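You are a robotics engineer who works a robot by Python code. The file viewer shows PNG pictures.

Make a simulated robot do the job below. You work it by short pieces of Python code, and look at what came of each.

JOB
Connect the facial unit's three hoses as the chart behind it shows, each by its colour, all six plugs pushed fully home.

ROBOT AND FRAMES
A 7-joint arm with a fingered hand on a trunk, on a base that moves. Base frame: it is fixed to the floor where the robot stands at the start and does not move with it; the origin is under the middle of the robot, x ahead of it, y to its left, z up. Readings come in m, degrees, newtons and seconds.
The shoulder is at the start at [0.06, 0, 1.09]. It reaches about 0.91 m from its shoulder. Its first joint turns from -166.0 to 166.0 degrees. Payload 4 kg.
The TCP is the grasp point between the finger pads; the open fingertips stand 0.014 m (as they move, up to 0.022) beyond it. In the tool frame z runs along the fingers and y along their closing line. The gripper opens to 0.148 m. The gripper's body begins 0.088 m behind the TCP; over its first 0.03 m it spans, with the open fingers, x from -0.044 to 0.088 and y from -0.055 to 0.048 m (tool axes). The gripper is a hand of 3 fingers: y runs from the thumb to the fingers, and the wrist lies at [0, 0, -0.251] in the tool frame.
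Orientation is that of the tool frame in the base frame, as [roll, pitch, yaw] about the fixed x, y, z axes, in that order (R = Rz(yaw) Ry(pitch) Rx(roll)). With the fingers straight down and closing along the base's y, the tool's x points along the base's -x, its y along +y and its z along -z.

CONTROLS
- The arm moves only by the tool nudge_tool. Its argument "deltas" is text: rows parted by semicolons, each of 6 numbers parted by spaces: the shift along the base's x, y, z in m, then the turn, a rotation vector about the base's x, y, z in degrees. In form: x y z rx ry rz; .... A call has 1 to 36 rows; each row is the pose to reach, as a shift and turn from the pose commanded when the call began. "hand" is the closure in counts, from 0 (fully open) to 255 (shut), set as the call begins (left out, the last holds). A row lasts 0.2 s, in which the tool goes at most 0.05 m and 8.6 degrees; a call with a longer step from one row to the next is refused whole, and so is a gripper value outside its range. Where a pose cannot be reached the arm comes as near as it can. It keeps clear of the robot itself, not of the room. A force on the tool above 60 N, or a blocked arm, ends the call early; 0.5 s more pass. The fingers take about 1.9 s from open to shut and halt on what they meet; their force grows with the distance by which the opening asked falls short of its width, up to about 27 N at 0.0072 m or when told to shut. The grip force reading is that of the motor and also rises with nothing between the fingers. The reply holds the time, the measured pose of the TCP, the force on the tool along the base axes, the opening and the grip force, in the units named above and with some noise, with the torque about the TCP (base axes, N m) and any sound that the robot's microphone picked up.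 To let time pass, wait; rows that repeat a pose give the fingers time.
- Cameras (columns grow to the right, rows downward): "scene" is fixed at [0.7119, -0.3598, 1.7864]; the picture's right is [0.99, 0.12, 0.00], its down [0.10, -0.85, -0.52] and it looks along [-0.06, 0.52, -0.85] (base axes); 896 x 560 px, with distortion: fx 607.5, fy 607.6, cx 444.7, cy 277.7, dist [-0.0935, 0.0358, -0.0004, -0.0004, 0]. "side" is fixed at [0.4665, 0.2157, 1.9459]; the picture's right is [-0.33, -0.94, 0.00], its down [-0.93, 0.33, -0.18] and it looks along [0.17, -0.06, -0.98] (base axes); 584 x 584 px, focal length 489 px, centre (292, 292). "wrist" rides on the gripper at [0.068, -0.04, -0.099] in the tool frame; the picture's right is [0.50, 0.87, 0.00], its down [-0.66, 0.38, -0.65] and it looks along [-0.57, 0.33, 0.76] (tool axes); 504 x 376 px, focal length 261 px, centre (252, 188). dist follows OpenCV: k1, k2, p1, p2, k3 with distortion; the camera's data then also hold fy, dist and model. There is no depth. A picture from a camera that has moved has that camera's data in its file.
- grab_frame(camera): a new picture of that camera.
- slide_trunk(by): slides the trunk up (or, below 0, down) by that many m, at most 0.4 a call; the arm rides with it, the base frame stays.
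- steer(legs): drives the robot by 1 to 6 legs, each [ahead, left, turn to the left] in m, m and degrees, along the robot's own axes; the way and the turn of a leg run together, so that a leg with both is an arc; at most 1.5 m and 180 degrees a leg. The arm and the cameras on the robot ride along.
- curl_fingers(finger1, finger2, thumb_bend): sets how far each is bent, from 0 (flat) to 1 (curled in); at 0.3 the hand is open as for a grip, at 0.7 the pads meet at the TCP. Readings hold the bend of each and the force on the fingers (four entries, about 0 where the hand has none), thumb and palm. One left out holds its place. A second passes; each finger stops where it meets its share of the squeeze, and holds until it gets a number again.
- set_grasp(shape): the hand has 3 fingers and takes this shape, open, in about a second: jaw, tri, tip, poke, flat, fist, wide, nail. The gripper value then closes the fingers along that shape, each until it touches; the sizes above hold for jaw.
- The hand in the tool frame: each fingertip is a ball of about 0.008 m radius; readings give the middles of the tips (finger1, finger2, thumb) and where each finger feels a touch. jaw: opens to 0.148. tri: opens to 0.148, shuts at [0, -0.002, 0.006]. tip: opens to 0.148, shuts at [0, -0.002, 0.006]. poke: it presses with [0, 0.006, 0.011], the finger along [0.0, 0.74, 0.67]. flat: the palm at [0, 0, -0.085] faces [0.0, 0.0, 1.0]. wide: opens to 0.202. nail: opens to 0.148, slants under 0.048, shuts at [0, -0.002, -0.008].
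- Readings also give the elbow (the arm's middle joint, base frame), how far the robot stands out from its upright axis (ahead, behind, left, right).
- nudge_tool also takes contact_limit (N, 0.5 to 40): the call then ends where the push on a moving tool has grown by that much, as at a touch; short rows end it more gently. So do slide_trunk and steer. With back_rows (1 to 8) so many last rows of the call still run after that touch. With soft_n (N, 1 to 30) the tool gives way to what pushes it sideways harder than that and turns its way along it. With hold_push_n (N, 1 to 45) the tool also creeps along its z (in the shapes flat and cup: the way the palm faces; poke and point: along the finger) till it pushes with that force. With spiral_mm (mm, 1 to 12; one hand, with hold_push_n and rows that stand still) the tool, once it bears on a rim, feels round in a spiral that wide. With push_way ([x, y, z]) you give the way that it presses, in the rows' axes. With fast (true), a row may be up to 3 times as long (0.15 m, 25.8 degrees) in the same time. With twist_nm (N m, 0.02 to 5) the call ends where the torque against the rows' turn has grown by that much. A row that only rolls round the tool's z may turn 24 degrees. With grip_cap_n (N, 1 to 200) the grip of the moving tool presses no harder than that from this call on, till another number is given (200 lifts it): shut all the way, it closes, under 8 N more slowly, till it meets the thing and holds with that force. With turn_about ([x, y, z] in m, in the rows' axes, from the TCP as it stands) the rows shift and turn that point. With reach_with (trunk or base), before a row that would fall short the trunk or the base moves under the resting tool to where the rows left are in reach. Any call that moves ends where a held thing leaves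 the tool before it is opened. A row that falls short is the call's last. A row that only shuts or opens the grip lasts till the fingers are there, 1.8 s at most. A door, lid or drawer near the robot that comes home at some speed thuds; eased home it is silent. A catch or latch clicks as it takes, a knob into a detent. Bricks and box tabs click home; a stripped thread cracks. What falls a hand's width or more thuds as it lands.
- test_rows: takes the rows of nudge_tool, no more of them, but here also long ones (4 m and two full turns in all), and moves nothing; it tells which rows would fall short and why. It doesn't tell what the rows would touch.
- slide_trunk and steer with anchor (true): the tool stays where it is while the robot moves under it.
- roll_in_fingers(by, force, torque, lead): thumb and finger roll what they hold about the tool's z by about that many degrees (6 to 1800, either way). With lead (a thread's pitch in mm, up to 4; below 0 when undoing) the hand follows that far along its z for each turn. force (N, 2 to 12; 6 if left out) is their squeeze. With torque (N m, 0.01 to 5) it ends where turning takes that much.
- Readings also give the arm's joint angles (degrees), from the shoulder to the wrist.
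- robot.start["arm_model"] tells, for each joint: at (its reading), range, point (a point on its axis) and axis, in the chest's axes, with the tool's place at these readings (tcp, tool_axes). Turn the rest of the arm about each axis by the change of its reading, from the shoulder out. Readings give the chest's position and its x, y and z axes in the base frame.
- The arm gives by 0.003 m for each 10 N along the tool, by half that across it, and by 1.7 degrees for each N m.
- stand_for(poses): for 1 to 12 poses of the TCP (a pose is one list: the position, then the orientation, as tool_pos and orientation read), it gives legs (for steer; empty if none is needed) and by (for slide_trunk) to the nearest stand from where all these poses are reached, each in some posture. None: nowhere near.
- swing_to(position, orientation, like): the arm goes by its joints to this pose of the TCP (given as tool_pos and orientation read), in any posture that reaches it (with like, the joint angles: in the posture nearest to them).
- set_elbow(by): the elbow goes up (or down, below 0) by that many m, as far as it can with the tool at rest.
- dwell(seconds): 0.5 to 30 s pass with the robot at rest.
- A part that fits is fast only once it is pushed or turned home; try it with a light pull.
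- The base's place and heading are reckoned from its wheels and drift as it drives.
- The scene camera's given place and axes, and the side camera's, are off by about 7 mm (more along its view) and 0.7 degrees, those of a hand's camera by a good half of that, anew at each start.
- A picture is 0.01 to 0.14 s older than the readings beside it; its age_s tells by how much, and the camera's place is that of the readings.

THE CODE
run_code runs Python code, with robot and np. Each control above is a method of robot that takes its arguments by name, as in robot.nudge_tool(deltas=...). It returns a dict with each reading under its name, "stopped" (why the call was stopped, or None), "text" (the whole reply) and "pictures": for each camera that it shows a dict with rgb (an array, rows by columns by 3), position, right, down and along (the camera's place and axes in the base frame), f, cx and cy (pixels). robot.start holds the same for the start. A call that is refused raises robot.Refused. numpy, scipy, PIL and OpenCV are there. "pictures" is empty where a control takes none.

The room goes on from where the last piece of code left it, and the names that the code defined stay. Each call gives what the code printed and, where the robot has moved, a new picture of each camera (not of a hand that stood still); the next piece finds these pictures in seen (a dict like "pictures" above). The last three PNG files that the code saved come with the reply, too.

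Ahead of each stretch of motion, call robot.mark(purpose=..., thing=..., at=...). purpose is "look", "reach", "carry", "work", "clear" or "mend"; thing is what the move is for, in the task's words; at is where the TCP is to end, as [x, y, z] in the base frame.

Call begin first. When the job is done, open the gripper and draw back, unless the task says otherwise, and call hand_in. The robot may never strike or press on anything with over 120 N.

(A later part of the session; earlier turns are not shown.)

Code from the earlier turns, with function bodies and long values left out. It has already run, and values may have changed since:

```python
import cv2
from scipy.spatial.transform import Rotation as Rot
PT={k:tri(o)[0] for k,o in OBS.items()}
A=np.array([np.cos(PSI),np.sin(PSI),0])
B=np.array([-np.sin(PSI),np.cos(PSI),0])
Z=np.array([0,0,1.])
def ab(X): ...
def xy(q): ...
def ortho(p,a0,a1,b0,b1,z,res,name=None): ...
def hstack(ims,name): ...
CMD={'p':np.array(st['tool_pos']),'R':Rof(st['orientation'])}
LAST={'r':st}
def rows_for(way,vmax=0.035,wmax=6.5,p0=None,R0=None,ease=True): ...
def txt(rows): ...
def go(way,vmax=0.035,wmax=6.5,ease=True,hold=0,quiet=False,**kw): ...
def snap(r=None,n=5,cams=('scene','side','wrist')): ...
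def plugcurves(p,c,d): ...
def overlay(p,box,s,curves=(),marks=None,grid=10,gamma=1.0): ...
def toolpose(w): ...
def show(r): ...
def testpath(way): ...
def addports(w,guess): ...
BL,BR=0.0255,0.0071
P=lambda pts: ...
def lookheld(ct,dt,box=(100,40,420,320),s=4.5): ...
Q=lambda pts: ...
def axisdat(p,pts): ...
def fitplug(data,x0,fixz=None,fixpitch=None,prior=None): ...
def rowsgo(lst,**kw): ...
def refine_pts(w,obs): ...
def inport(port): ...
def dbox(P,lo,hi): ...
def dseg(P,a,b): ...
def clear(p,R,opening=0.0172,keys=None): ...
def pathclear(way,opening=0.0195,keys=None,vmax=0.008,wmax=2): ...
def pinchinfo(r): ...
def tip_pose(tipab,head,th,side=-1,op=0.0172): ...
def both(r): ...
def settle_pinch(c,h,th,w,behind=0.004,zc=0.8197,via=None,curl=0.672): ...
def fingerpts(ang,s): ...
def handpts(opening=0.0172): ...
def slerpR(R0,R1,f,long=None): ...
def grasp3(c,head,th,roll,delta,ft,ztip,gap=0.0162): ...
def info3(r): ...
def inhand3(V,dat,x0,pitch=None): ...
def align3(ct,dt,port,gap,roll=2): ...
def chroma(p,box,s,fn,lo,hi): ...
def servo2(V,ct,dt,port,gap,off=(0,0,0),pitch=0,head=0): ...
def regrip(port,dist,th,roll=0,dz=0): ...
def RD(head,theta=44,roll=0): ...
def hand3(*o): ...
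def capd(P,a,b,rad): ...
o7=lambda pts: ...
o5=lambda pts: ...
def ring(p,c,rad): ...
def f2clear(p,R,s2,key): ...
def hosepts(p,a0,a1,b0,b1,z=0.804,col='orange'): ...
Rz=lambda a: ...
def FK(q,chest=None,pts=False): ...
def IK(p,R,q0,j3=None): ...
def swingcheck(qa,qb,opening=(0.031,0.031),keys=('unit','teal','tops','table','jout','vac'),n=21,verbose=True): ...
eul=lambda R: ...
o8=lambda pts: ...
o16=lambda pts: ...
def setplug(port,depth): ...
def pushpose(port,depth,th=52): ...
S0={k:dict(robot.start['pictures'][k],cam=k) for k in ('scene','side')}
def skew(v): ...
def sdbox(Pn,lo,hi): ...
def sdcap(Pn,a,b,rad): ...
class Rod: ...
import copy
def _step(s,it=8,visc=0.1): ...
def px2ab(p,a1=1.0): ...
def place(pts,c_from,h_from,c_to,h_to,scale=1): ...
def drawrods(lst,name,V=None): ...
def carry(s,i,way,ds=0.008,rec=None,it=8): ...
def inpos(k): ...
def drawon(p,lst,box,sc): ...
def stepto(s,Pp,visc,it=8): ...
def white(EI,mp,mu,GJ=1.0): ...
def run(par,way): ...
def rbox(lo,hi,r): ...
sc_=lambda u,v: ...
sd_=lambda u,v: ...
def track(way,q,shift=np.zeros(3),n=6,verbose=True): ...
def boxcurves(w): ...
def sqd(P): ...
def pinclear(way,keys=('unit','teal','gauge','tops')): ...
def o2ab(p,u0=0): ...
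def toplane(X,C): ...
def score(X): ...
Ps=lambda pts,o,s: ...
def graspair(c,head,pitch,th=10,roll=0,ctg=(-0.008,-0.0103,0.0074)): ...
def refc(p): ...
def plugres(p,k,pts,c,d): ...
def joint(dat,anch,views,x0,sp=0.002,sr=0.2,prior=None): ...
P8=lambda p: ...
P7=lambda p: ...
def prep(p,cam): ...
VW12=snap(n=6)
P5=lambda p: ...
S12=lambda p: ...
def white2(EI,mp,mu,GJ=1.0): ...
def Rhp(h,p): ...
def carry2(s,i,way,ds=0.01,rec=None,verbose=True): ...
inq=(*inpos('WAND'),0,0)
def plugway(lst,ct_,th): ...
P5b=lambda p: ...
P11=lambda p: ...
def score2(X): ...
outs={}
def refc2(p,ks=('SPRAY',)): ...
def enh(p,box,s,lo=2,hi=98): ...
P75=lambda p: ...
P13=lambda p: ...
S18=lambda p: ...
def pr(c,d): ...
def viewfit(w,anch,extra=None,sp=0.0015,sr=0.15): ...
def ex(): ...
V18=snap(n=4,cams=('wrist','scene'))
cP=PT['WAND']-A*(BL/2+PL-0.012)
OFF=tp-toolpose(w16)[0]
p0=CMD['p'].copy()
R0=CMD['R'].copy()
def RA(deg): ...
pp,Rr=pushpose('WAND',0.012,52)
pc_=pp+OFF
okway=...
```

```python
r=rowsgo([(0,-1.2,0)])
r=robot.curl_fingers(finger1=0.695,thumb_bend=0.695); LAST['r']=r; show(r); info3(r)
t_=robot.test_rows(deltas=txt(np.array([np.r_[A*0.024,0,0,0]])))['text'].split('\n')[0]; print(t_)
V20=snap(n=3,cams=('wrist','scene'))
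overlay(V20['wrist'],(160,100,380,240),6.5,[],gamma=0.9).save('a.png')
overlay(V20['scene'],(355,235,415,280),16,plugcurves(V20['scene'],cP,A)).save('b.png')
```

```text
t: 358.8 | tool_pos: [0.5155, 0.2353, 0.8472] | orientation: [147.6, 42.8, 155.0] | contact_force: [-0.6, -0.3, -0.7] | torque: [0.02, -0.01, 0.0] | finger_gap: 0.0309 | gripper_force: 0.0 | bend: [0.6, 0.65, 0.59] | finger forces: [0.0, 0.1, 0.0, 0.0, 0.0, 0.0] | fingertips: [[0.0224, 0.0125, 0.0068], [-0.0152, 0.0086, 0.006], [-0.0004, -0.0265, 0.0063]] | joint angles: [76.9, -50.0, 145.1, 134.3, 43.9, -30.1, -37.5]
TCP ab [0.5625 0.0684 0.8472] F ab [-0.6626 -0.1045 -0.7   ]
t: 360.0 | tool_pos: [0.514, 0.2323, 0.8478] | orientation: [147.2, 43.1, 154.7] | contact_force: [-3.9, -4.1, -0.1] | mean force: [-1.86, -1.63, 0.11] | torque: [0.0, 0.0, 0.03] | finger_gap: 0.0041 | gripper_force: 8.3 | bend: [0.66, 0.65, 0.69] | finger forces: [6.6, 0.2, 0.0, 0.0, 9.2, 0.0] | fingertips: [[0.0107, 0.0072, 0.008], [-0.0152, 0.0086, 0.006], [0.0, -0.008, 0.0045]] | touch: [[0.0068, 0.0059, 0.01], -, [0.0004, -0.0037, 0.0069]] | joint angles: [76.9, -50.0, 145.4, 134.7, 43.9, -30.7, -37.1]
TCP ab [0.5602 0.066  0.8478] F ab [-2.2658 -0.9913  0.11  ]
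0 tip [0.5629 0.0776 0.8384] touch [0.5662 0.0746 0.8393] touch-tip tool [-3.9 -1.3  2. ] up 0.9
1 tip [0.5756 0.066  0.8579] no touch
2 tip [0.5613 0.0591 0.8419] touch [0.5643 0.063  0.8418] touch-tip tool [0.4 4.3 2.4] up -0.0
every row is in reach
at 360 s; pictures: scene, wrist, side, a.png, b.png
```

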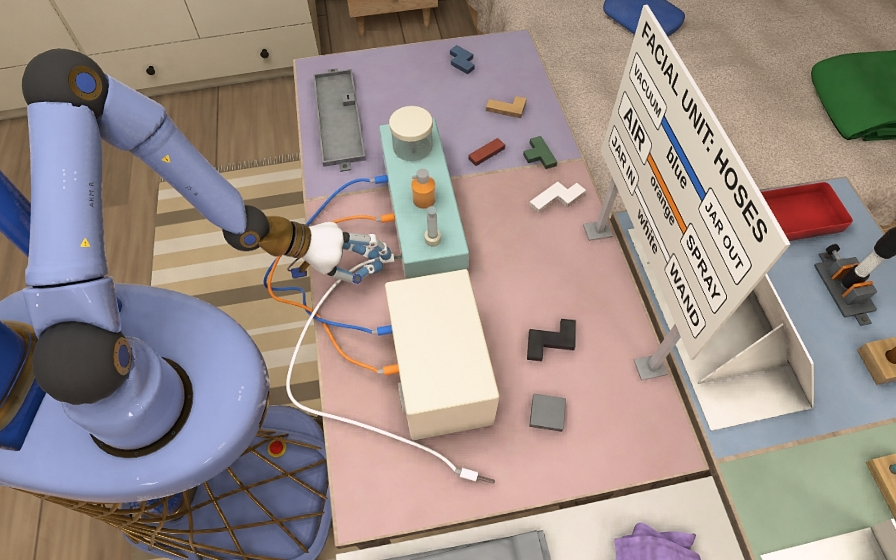

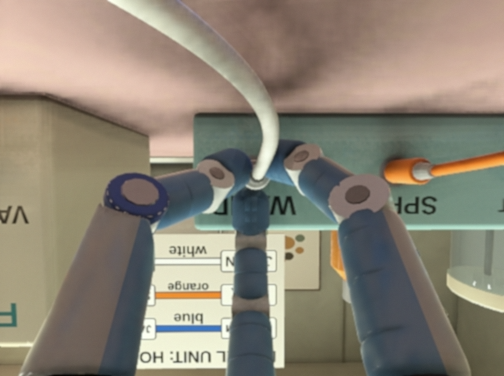

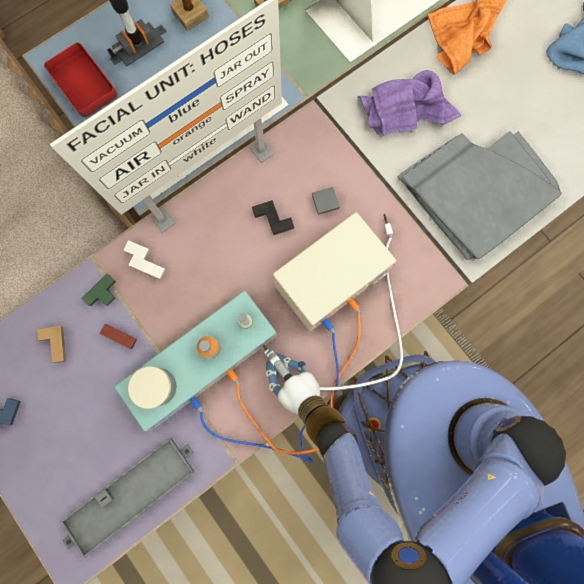

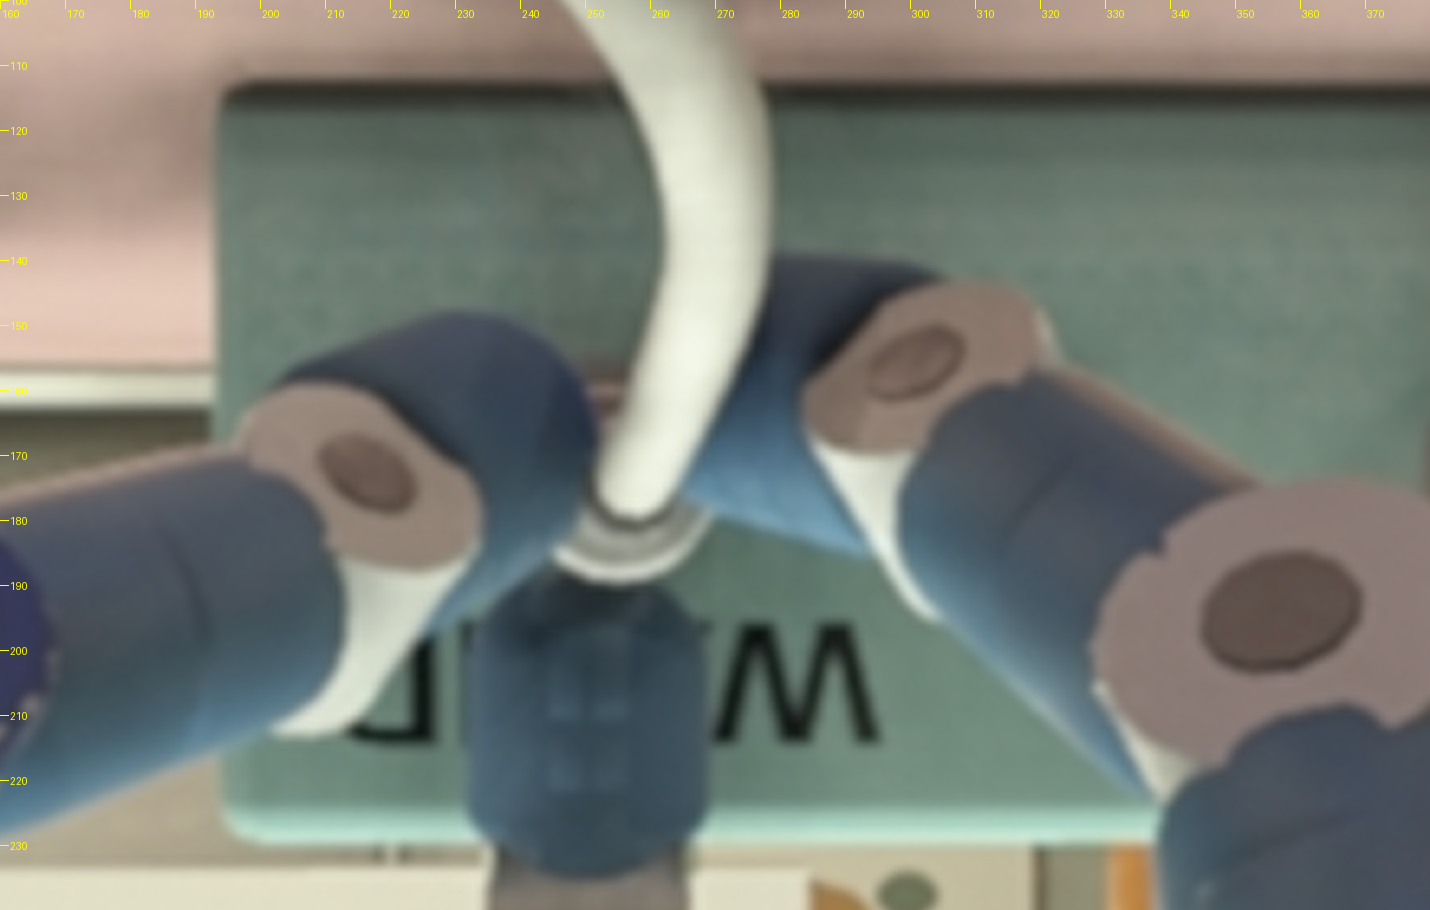

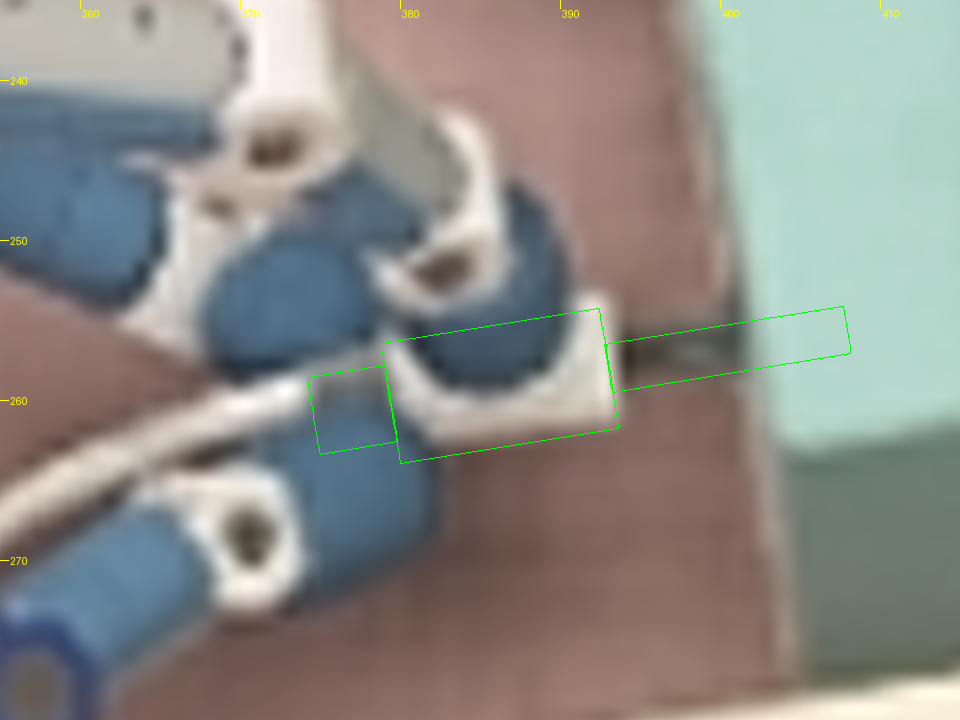

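```python
r=rowsgo([(a_,0,-min(1.5,a_*0.5)) for a_ in (2,4,6,8,10,12,14,16,18,20,22,22,22)],contact_limit=22); info3(r)
V21=snap(n=3,cams=('wrist','scene'))
cH=PT['WAND']-A*(BL/2+0.0005)
overlay(V21['wrist'],(160,100,380,240),6.5,[],gamma=0.9).save('a.png')
overlay(V21['scene'],(365,205,415,275),14,plugcurves(V21['scene'],cH,A)+refc2(V21['scene'])[:1]).save('b.png')
```

```text
t: 363.1 | tool_pos: [0.5312, 0.2384, 0.8457] | orientation: [147.7, 42.7, 154.7] | contact_force: [-12.5, -6.3, 0.6] | mean force: [-13.45, -5.18, 0.28] | torque: [-0.07, 0.1, -0.03] | finger_gap: 0.0028 | gripper_force: 10.8 | bend: [0.68, 0.65, 0.68] | finger forces: [8.2, 0.4, 0.1, 0.0, 12.4, 0.0] | fingertips: [[0.0111, 0.0028, 0.0062], [-0.0152, 0.0086, 0.006], [-0.0004, -0.0111, 0.0065]] | touch: [[0.0058, 0.0029, 0.0088], [-0.0097, 0.0066, 0.0109], [-0.0005, -0.0068, 0.0082]] | joint angles: [72.0, -55.6, 136.6, 132.1, 32.2, -24.3, -23.0] | heard: snap
TCP ab [0.5784 0.0666 0.8457] F ab [-14.3867  -0.8707   0.28  ]
0 tip [0.5782 0.0746 0.8354] touch [0.5831 0.072  0.8374] touch-tip tool [-5.3  0.1  2.6] up 2.0
1 tip [0.594  0.0665 0.8557] touch [0.5942 0.0675 0.8481] touch-tip tool [ 5.5 -2.   4.9] up -7.6
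2 tip [0.5803 0.0568 0.8376] touch [0.583  0.0605 0.8383] touch-tip tool [-0.1  4.3  1.7] up 0.7
at 363 s; pictures: scene, wrist, side, a.png, b.png
```

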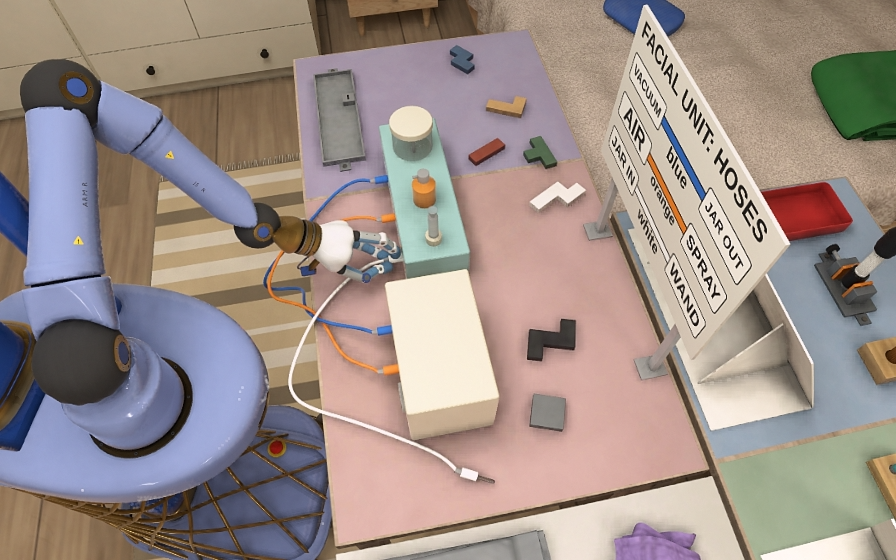

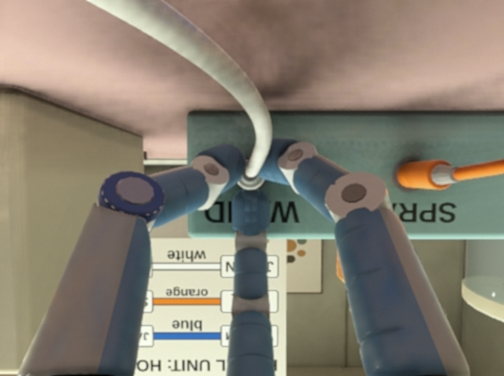

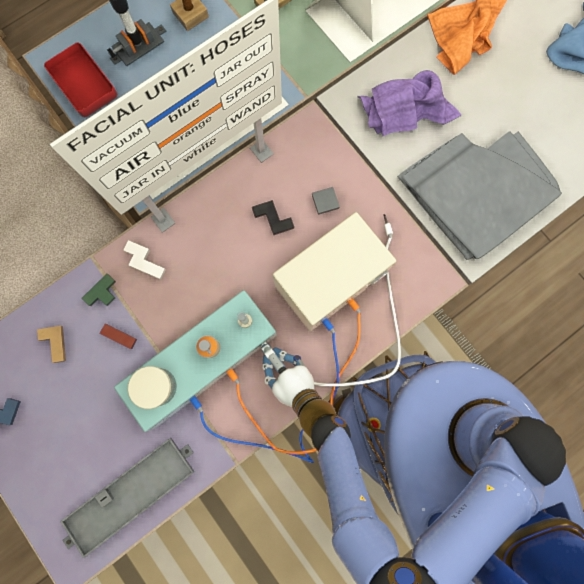

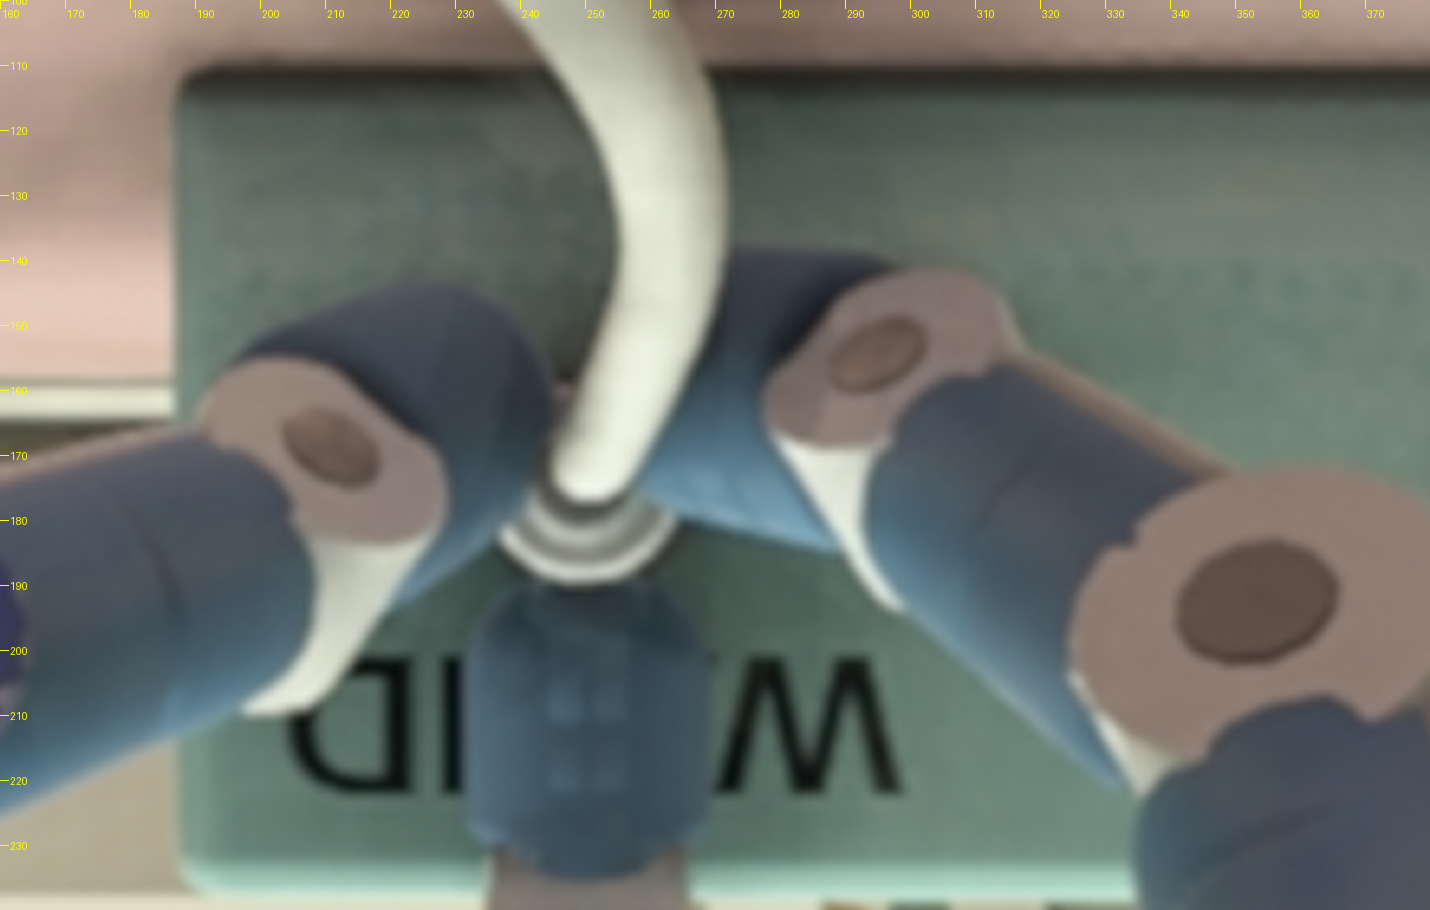

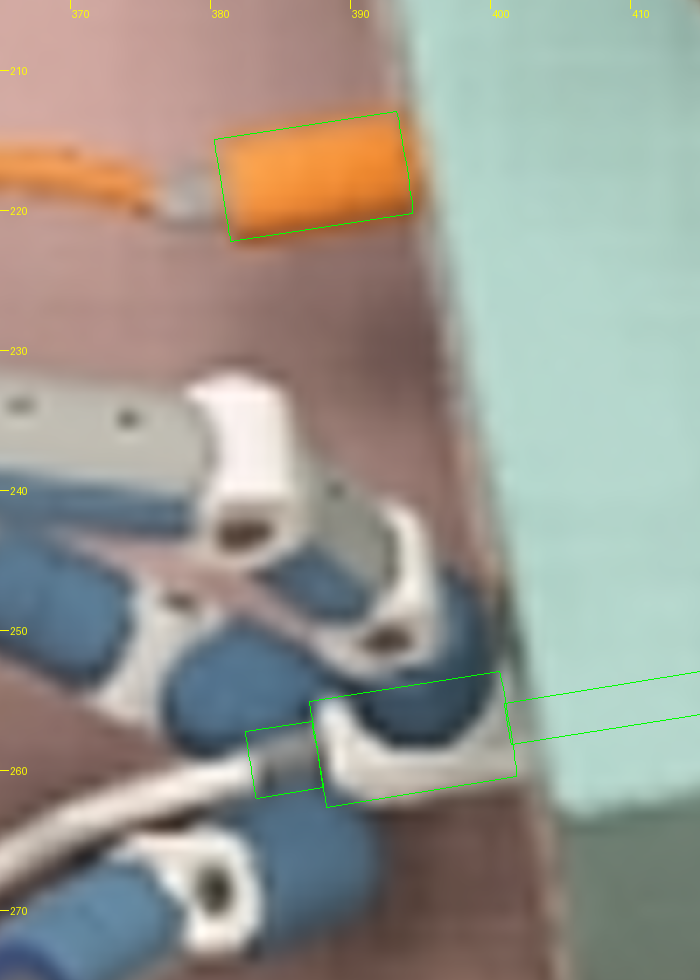

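```python
r=rowsgo([(-3,0,0),(-6,0,0),(-9,0,0),(-11,0,0),(-11,0,0),(-11,0,0)]); info3(r)
robot.mark(purpose='clear',thing='white hose plug in WAND',at=[float(x) for x in CMD['p']+xy([-0.014,0,0.026])])
r=robot.curl_fingers(finger1=0.60,thumb_bend=0.60); LAST['r']=r; show(r)
V22=snap(n=5)
overlay(V22['scene'],(365,205,415,275),14,plugcurves(V22['scene'],cH,A)+refc2(V22['scene'])[:1]).save('b.png')
ims=[ortho(V22[k],0.56,0.76,-0.42,-0.24,0.8082,0.00025) for k in ('scene','side')]; hstack(ims,'a.png');
```

```text
t: 364.6 | tool_pos: [0.5268, 0.2364, 0.8447] | orientation: [147.0, 43.1, 154.1] | contact_force: [3.5, 1.4, -0.1] | mean force: [3.46, 0.73, -0.02] | torque: [0.04, -0.02, 0.01] | finger_gap: 0.0037 | gripper_force: 3.9 | bend: [0.68, 0.66, 0.68] | finger forces: [3.6, 1.0, 0.0, 0.0, 2.8, 0.1] | fingertips: [[0.0091, 0.0045, 0.009], [-0.0134, 0.0088, 0.0055], [-0.0004, -0.0111, 0.0065]] | touch: [[0.0044, 0.0033, 0.0081], [-0.0091, 0.0058, 0.0087], [0.0002, -0.0054, 0.0054]] | joint angles: [71.7, -55.2, 137.4, 132.9, 34.5, -25.4, -24.7]
TCP ab [0.5736 0.066  0.8447] F ab [ 3.5188 -0.3504 -0.02  ]
0 tip [0.5773 0.0745 0.8348] touch [0.5787 0.0711 0.838 ] touch-tip tool [-4.7 -1.2 -0.9] up 3.3
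1 tip [0.5878 0.0669 0.854 ] touch [0.5871 0.0665 0.8479] touch-tip tool [ 4.3 -3.   3.2] up -6.1
2 tip [0.5756 0.0563 0.8366] touch [0.5761 0.0615 0.8391] touch-tip tool [ 0.6  5.7 -1.1] up 2.5
t: 365.5 | tool_pos: [0.5258, 0.2369, 0.8461] | orientation: [147.1, 43.1, 154.2] | contact_force: [1.0, -0.2, 0.6] | mean force: [0.88, 0.28, 0.13] | torque: [0.0, -0.01, -0.03] | finger_gap: 0.0305 | gripper_force: 0.1 | bend: [0.6, 0.65, 0.6] | finger forces: [0.0, 0.1, 0.1, 0.0, 0.0, 0.0] | fingertips: [[0.0229, 0.0137, 0.0075], [-0.0155, 0.0081, 0.0058], [0.0003, -0.0266, 0.0062]] | joint angles: [71.4, -55.0, 137.3, 133.1, 34.6, -25.3, -24.8]
TCP ab [0.5728 0.0668 0.8461] F ab [0.9235 0.0008 0.13  ]
at 366 s; pictures: scene, wrist, side, b.png, a.png
```

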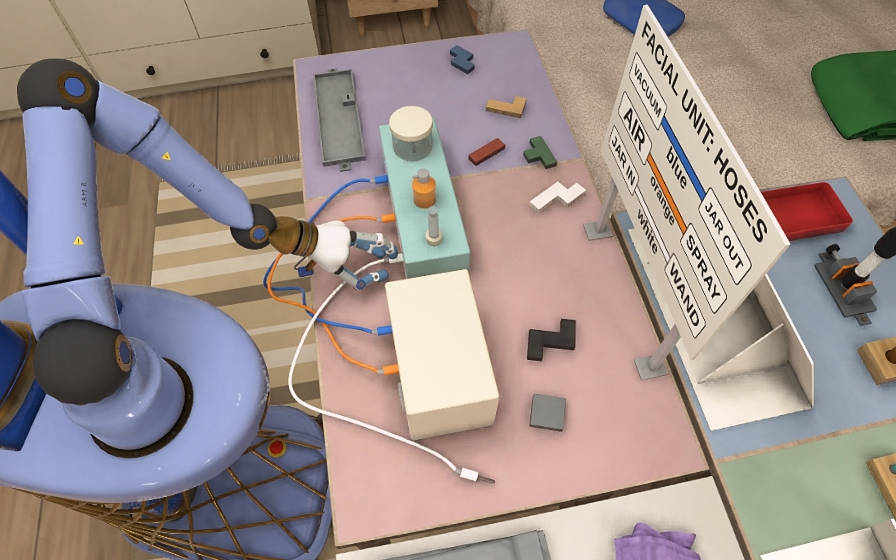

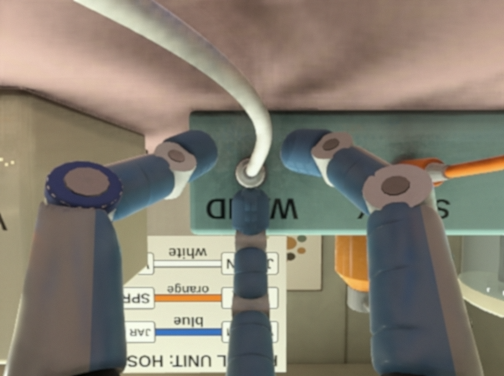

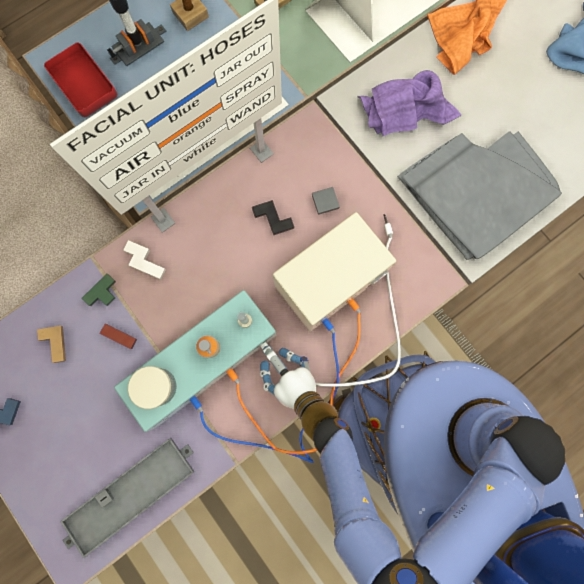

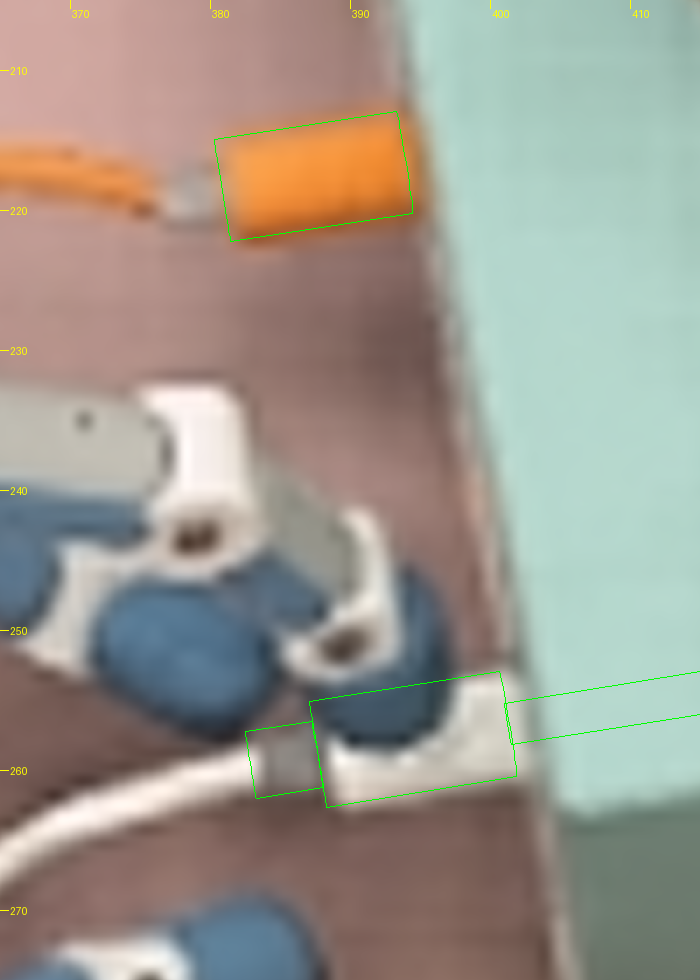

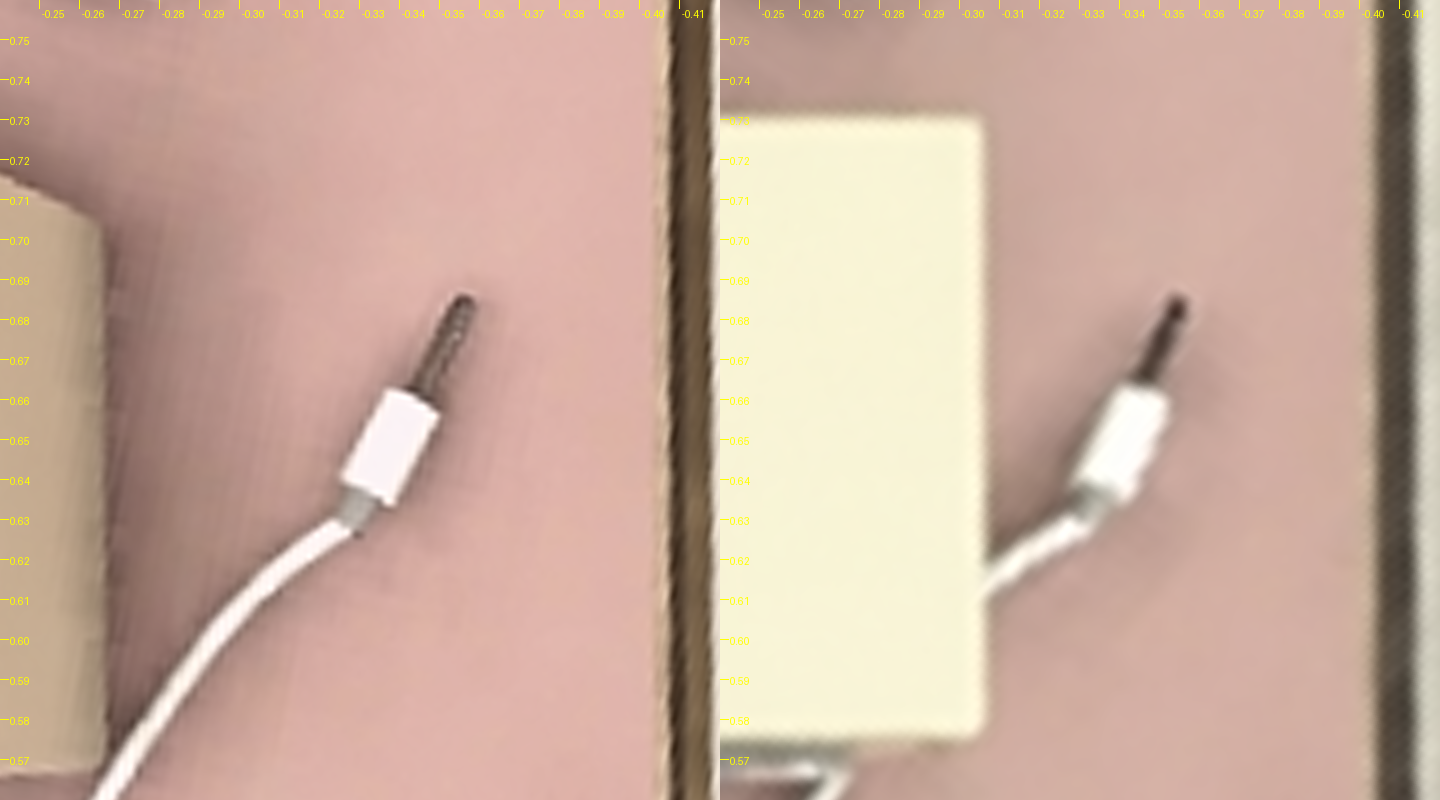

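```python
def shift_of(p1,p2,box):
    a=p1['rgbf'][box[1]:box[3],box[0]:box[2]].mean(2).astype(np.float32); b=p2['rgbf'][box[1]:box[3],box[0]:box[2]].mean(2).astype(np.float32)
    M=np.eye(2,3,dtype=np.float32); cv2.findTransformECC(a,b,M,cv2.MOTION_TRANSLATION,(cv2.TERM_CRITERIA_EPS|cv2.TERM_CRITERIA_COUNT,100,1e-6),None,3); return M[:,2].round(2)
for nm,Vv in (('before white',VW12),('V18',V18),('now',V22)):
    print(nm,[shift_of(S0['scene'],Vv['scene'],bx) for bx in [(385,100,440,150),(420,215,470,268),(470,380,505,425),(520,385,575,440),(310,65,365,150)]])
s=copy.deepcopy(outs['b',(8e-3,0.25,0.6)][0]); s.rad=s.rad.copy(); s.rad[[0,2,4]]=-1
carry2(s,0,[inq],verbose=False); print(s.plug(1).round(3))
carry2(s,1,[(0.649,-0.338,0.810,-27,-7)],verbose=True); SW=s
drawon(V22['scene'],[s.nodes()],(230,220,590,520),3.5).save('a.png')
```

```text
before white [array([ 0.01, -0.03], dtype=float32), array([-0.  , -0.03], dtype=float32), array([-0.03,  0.06], dtype=float32), array([-0.67, -1.31], dtype=float32), array([-0.01, -0.  ], dtype=float32)]
V18 [array([ 0.05, -0.06], dtype=float32), array([-0.03, -0.03], dtype=float32), array([-0.04,  0.08], dtype=float32), array([-0.68, -1.28], dtype=float32), array([ 0.09, -0.44], dtype=float32)]
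now [array([-0.01, -0.03], dtype=float32), array([ 1.13, -0.23], dtype=float32), array([-0.05,  0.08], dtype=float32), array([-0.62, -1.28], dtype=float32), array([-0.02, -0.04], dtype=float32)]
[  0.668  -0.315   0.808 -24.447   0.367]
   [  0.649  -0.338   0.81  -27.     -7.   ] F 0.59 M 0.034 mid [ 0.371 -0.149  0.792] zmin 0.790 other [0.592 0.067 0.84  5.999 1.514]
at 366 s; pictures: a.png
```

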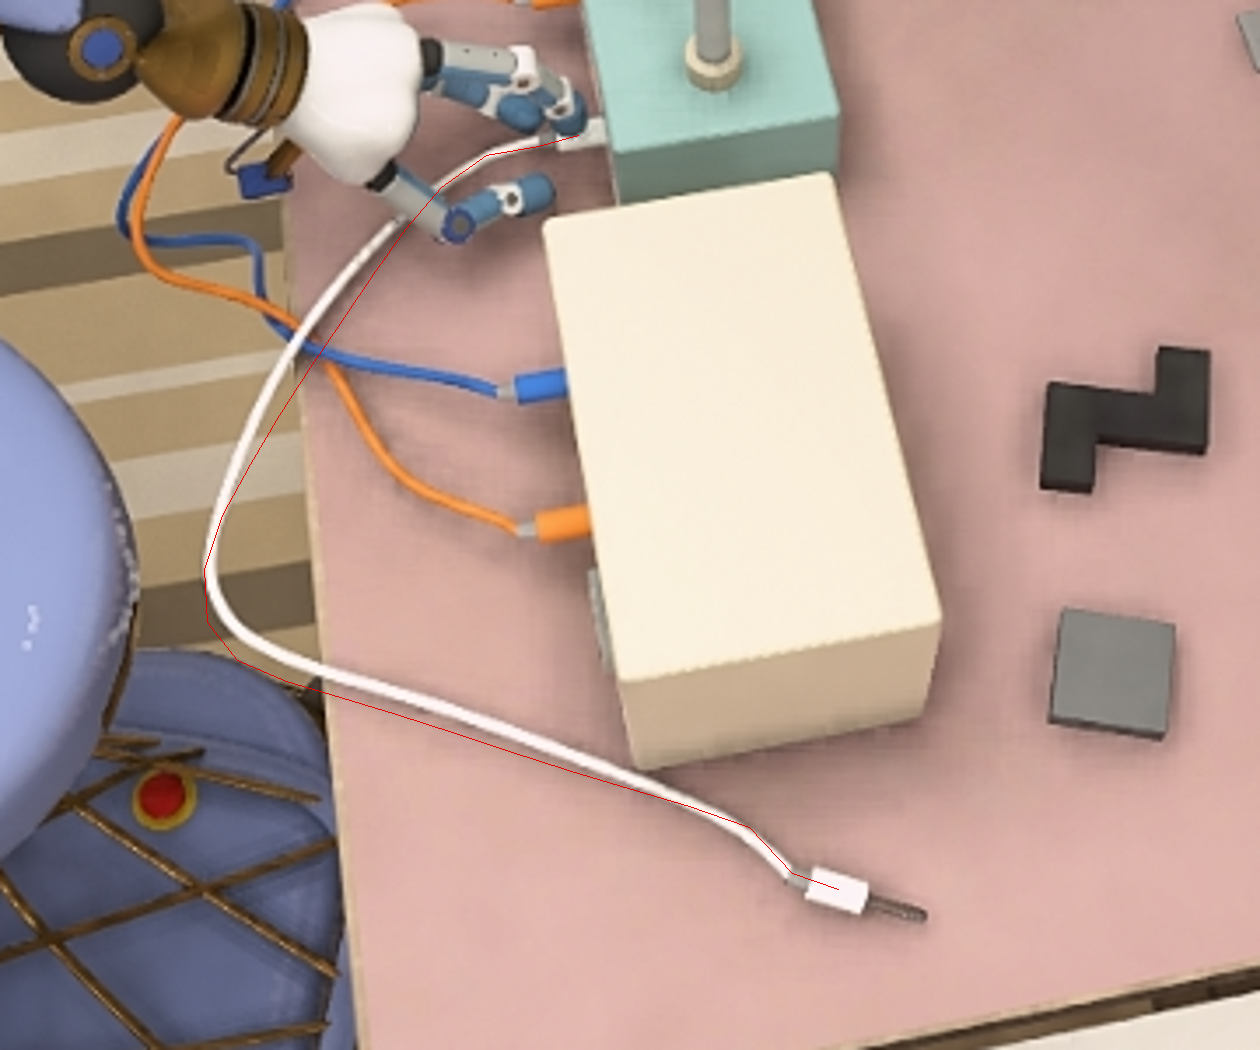

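```python
def sdcyl(p,c,rad,z0,z1,rr):
    v=p[:,:2]-c; rho=np.linalg.norm(v,axis=1); u=v/np.maximum(rho,1e-9)[:,None]; q=np.c_[rho-(rad-rr),np.abs(p[:,2]-(z0+z1)/2)-((z1-z0)/2-rr)]; o=np.maximum(q,0); d=np.linalg.norm(o,axis=1); sz=np.sign(p[:,2]-(z0+z1)/2)
    n=np.c_[u*o[:,:1],o[:,1]*sz]/np.maximum(d,1e-9)[:,None]; ins=d==0; n[ins]=np.c_[u,np.zeros(len(u))][ins]
    return np.where(ins,q.max(1),d)-rr,n
SW.world['disc']=lambda p:sdcyl(p,np.array([0.145,-0.15]),0.205,0.78,0.90,0.04)
SW.world['col']=lambda p:sdcap(p,[0.177,-0.178,0.9],[0.177,-0.178,1.1],0.085)
SW.world['tops']=lambda p:sdcap(p,[0.664,0.068,0.88],[0.664,0.068,0.965],0.01)
for i,(a_,b_) in enumerate([([0.44,0.01,0.81],[0.33,0.07,0.79]),([0.33,0.07,0.79],[0.33,0.13,0.79]),([0.33,0.13,0.79],[0.44,0.185,0.808])]): SW.world['lo%d'%i]=(lambda a_,b_:(lambda p:sdcap(p,a_,b_,0.005)))(a_,b_)
J_=ab(PT['JIN']); preJ=(J_[0]-0.051,J_[1],J_[2],0,0)
RJ={'1':[(0.65,-0.335,0.87,-27,-3),(0.62,-0.31,0.96,-22,5),(0.60,-0.18,1.02,-12,10),(0.58,-0.02,1.04,-5,10),(0.54,0.15,1.0,-5,8),(0.53,0.28,0.92,-5,3),(0.54,0.335,0.86,0,0),preJ],
    '2':[(0.65,-0.335,0.87,-27,-3),(0.61,-0.315,0.95,-22,3),(0.55,-0.18,0.97,-12,5),(0.53,-0.02,0.96,-5,5),(0.53,0.15,0.93,-5,3),(0.535,0.28,0.88,-5,0),(0.545,0.335,0.85,0,0),preJ],
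    '3':[(0.65,-0.335,0.87,-27,-3),(0.62,-0.31,0.97,-22,10),(0.58,-0.16,1.10,-12,25),(0.54,0.04,1.16,-10,30),(0.52,0.22,1.08,-15,20),(0.52,0.32,0.95,-12,8),(0.54,0.338,0.86,-2,0),preJ]}
outJ={}
for k,fn in zip(RJ,('a.png','b.png','c.png')):
    s=copy.deepcopy(SW); rec=[s.nodes()]; print(k); carry2(s,1,RJ[k],rec=rec); outJ[k]=(s,rec); drawrods(rec,fn)
```

```text
1
   [  0.65   -0.335   0.87  -27.     -3.   ] F 0.84 M 0.046 mid [ 0.379 -0.152  0.789] zmin 0.787 other [0.592 0.067 0.84  5.961 1.508]
   [  0.62  -0.31   0.96 -22.     5.  ] F 0.91 M 0.059 mid [ 0.374 -0.15   0.797] zmin 0.792 other [0.592 0.067 0.841 5.872 1.486]
   [  0.6   -0.18   1.02 -12.    10.  ] F 0.71 M 0.062 mid [ 0.367 -0.143  0.795] zmin 0.787 other [0.593 0.068 0.841 5.375 1.292]
   [ 0.58 -0.02  1.04 -5.   10.  ] F 0.85 M 0.082 mid [ 0.371 -0.129  0.824] zmin 0.798 other [0.593 0.068 0.841 4.545 1.066]
   [ 0.54  0.15  1.   -5.    8.  ] F 0.99 M 0.111 mid [ 0.361 -0.077  0.883] zmin 0.804 other [0.593 0.068 0.841 3.683 2.146]
   [ 0.53  0.28  0.92 -5.    3.  ] F 1.34 M 0.135 mid [0.334 0.034 0.892] zmin 0.803 other [0.593 0.068 0.841 4.439 2.548]
   [0.54  0.335 0.86  0.    0.   ] F 1.58 M 0.138 mid [0.337 0.087 0.869] zmin 0.802 other [0.593 0.067 0.841 4.97  2.66 ]
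   [0.554 0.338 0.841 0.    0.   ] F 1.62 M 0.138 mid [0.341 0.097 0.863] zmin 0.801 other [0.593 0.067 0.841 5.014 2.626]
2
   [  0.65   -0.335   0.87  -27.     -3.   ] F 0.84 M 0.046 mid [ 0.379 -0.152  0.789] zmin 0.787 other [0.592 0.067 0.84  5.961 1.508]
   [  0.61   -0.315   0.95  -22.      3.   ] F 0.83 M 0.060 mid [ 0.368 -0.147  0.793] zmin 0.788 other [0.592 0.067 0.841 5.857 1.45 ]
   [  0.55  -0.18   0.97 -12.     5.  ] F 0.58 M 0.060 mid [ 0.328 -0.099  0.758] zmin 0.757 other [0.593 0.067 0.841 5.631 0.55 ]
   [ 0.53 -0.02  0.96 -5.    5.  ] F 0.53 M 0.070 mid [ 0.332 -0.094  0.75 ] zmin 0.748 other [0.592 0.067 0.841 6.423 0.427]
   [ 0.53  0.15  0.93 -5.    3.  ] F 0.85 M 0.111 mid [ 0.349 -0.087  0.86 ] zmin 0.801 other [0.592 0.067 0.84  5.589 1.918]
   [ 0.535  0.28   0.88  -5.     0.   ] F 1.25 M 0.131 mid [0.331 0.039 0.886] zmin 0.803 other [0.593 0.067 0.841 4.535 2.442]
   [0.545 0.335 0.85  0.    0.   ] F 1.64 M 0.137 mid [0.337 0.091 0.866] zmin 0.801 other [0.593 0.067 0.841 4.875 2.506]
   [0.554 0.338 0.841 0.    0.   ] F 1.80 M 0.136 mid [0.337 0.099 0.858] zmin 0.800 other [0.594 0.067 0.841 4.534 2.363]
3
   [  0.65   -0.335   0.87  -27.     -3.   ] F 0.84 M 0.046 mid [ 0.379 -0.152  0.789] zmin 0.787 other [0.592 0.067 0.84  5.961 1.508]
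   [  0.62  -0.31   0.97 -22.    10.  ] F 0.95 M 0.056 mid [ 0.378 -0.152  0.799] zmin 0.793 other [0.592 0.067 0.841 5.868 1.507]
   [  0.58  -0.16   1.1  -12.    25.  ] F 1.09 M 0.066 mid [ 0.387 -0.145  0.829] zmin 0.804 other [0.593 0.068 0.841 4.399 1.293]
   [  0.54   0.04   1.16 -10.    30.  ] F 0.97 M 0.070 mid [0.299 0.056 0.935] zmin 0.840 other [ 0.592  0.068  0.841 -0.018 -1.611]
   [  0.52   0.22   1.08 -15.    20.  ] F 0.90 M 0.076 mid [0.315 0.222 0.838] zmin 0.819 other [ 0.592  0.068  0.841 -2.858 -0.293]
   [  0.52   0.32   0.95 -12.     8.  ] F 0.64 M 0.093 mid [0.326 0.209 0.774] zmin 0.769 other [ 0.592  0.069  0.841 -3.199 -0.167]
   [ 0.54   0.338  0.86  -2.     0.   ] F 0.68 M 0.094 mid [0.325 0.18  0.781] zmin 0.780 other [ 0.592  0.069  0.841 -3.493  0.517]
   [0.554 0.338 0.841 0.    0.   ] F 0.69 M 0.094 mid [0.325 0.181 0.785] zmin 0.785 other [ 0.592  0.069  0.841 -3.391  0.693]
at 366 s; pictures: a.png, b.png, c.png
```

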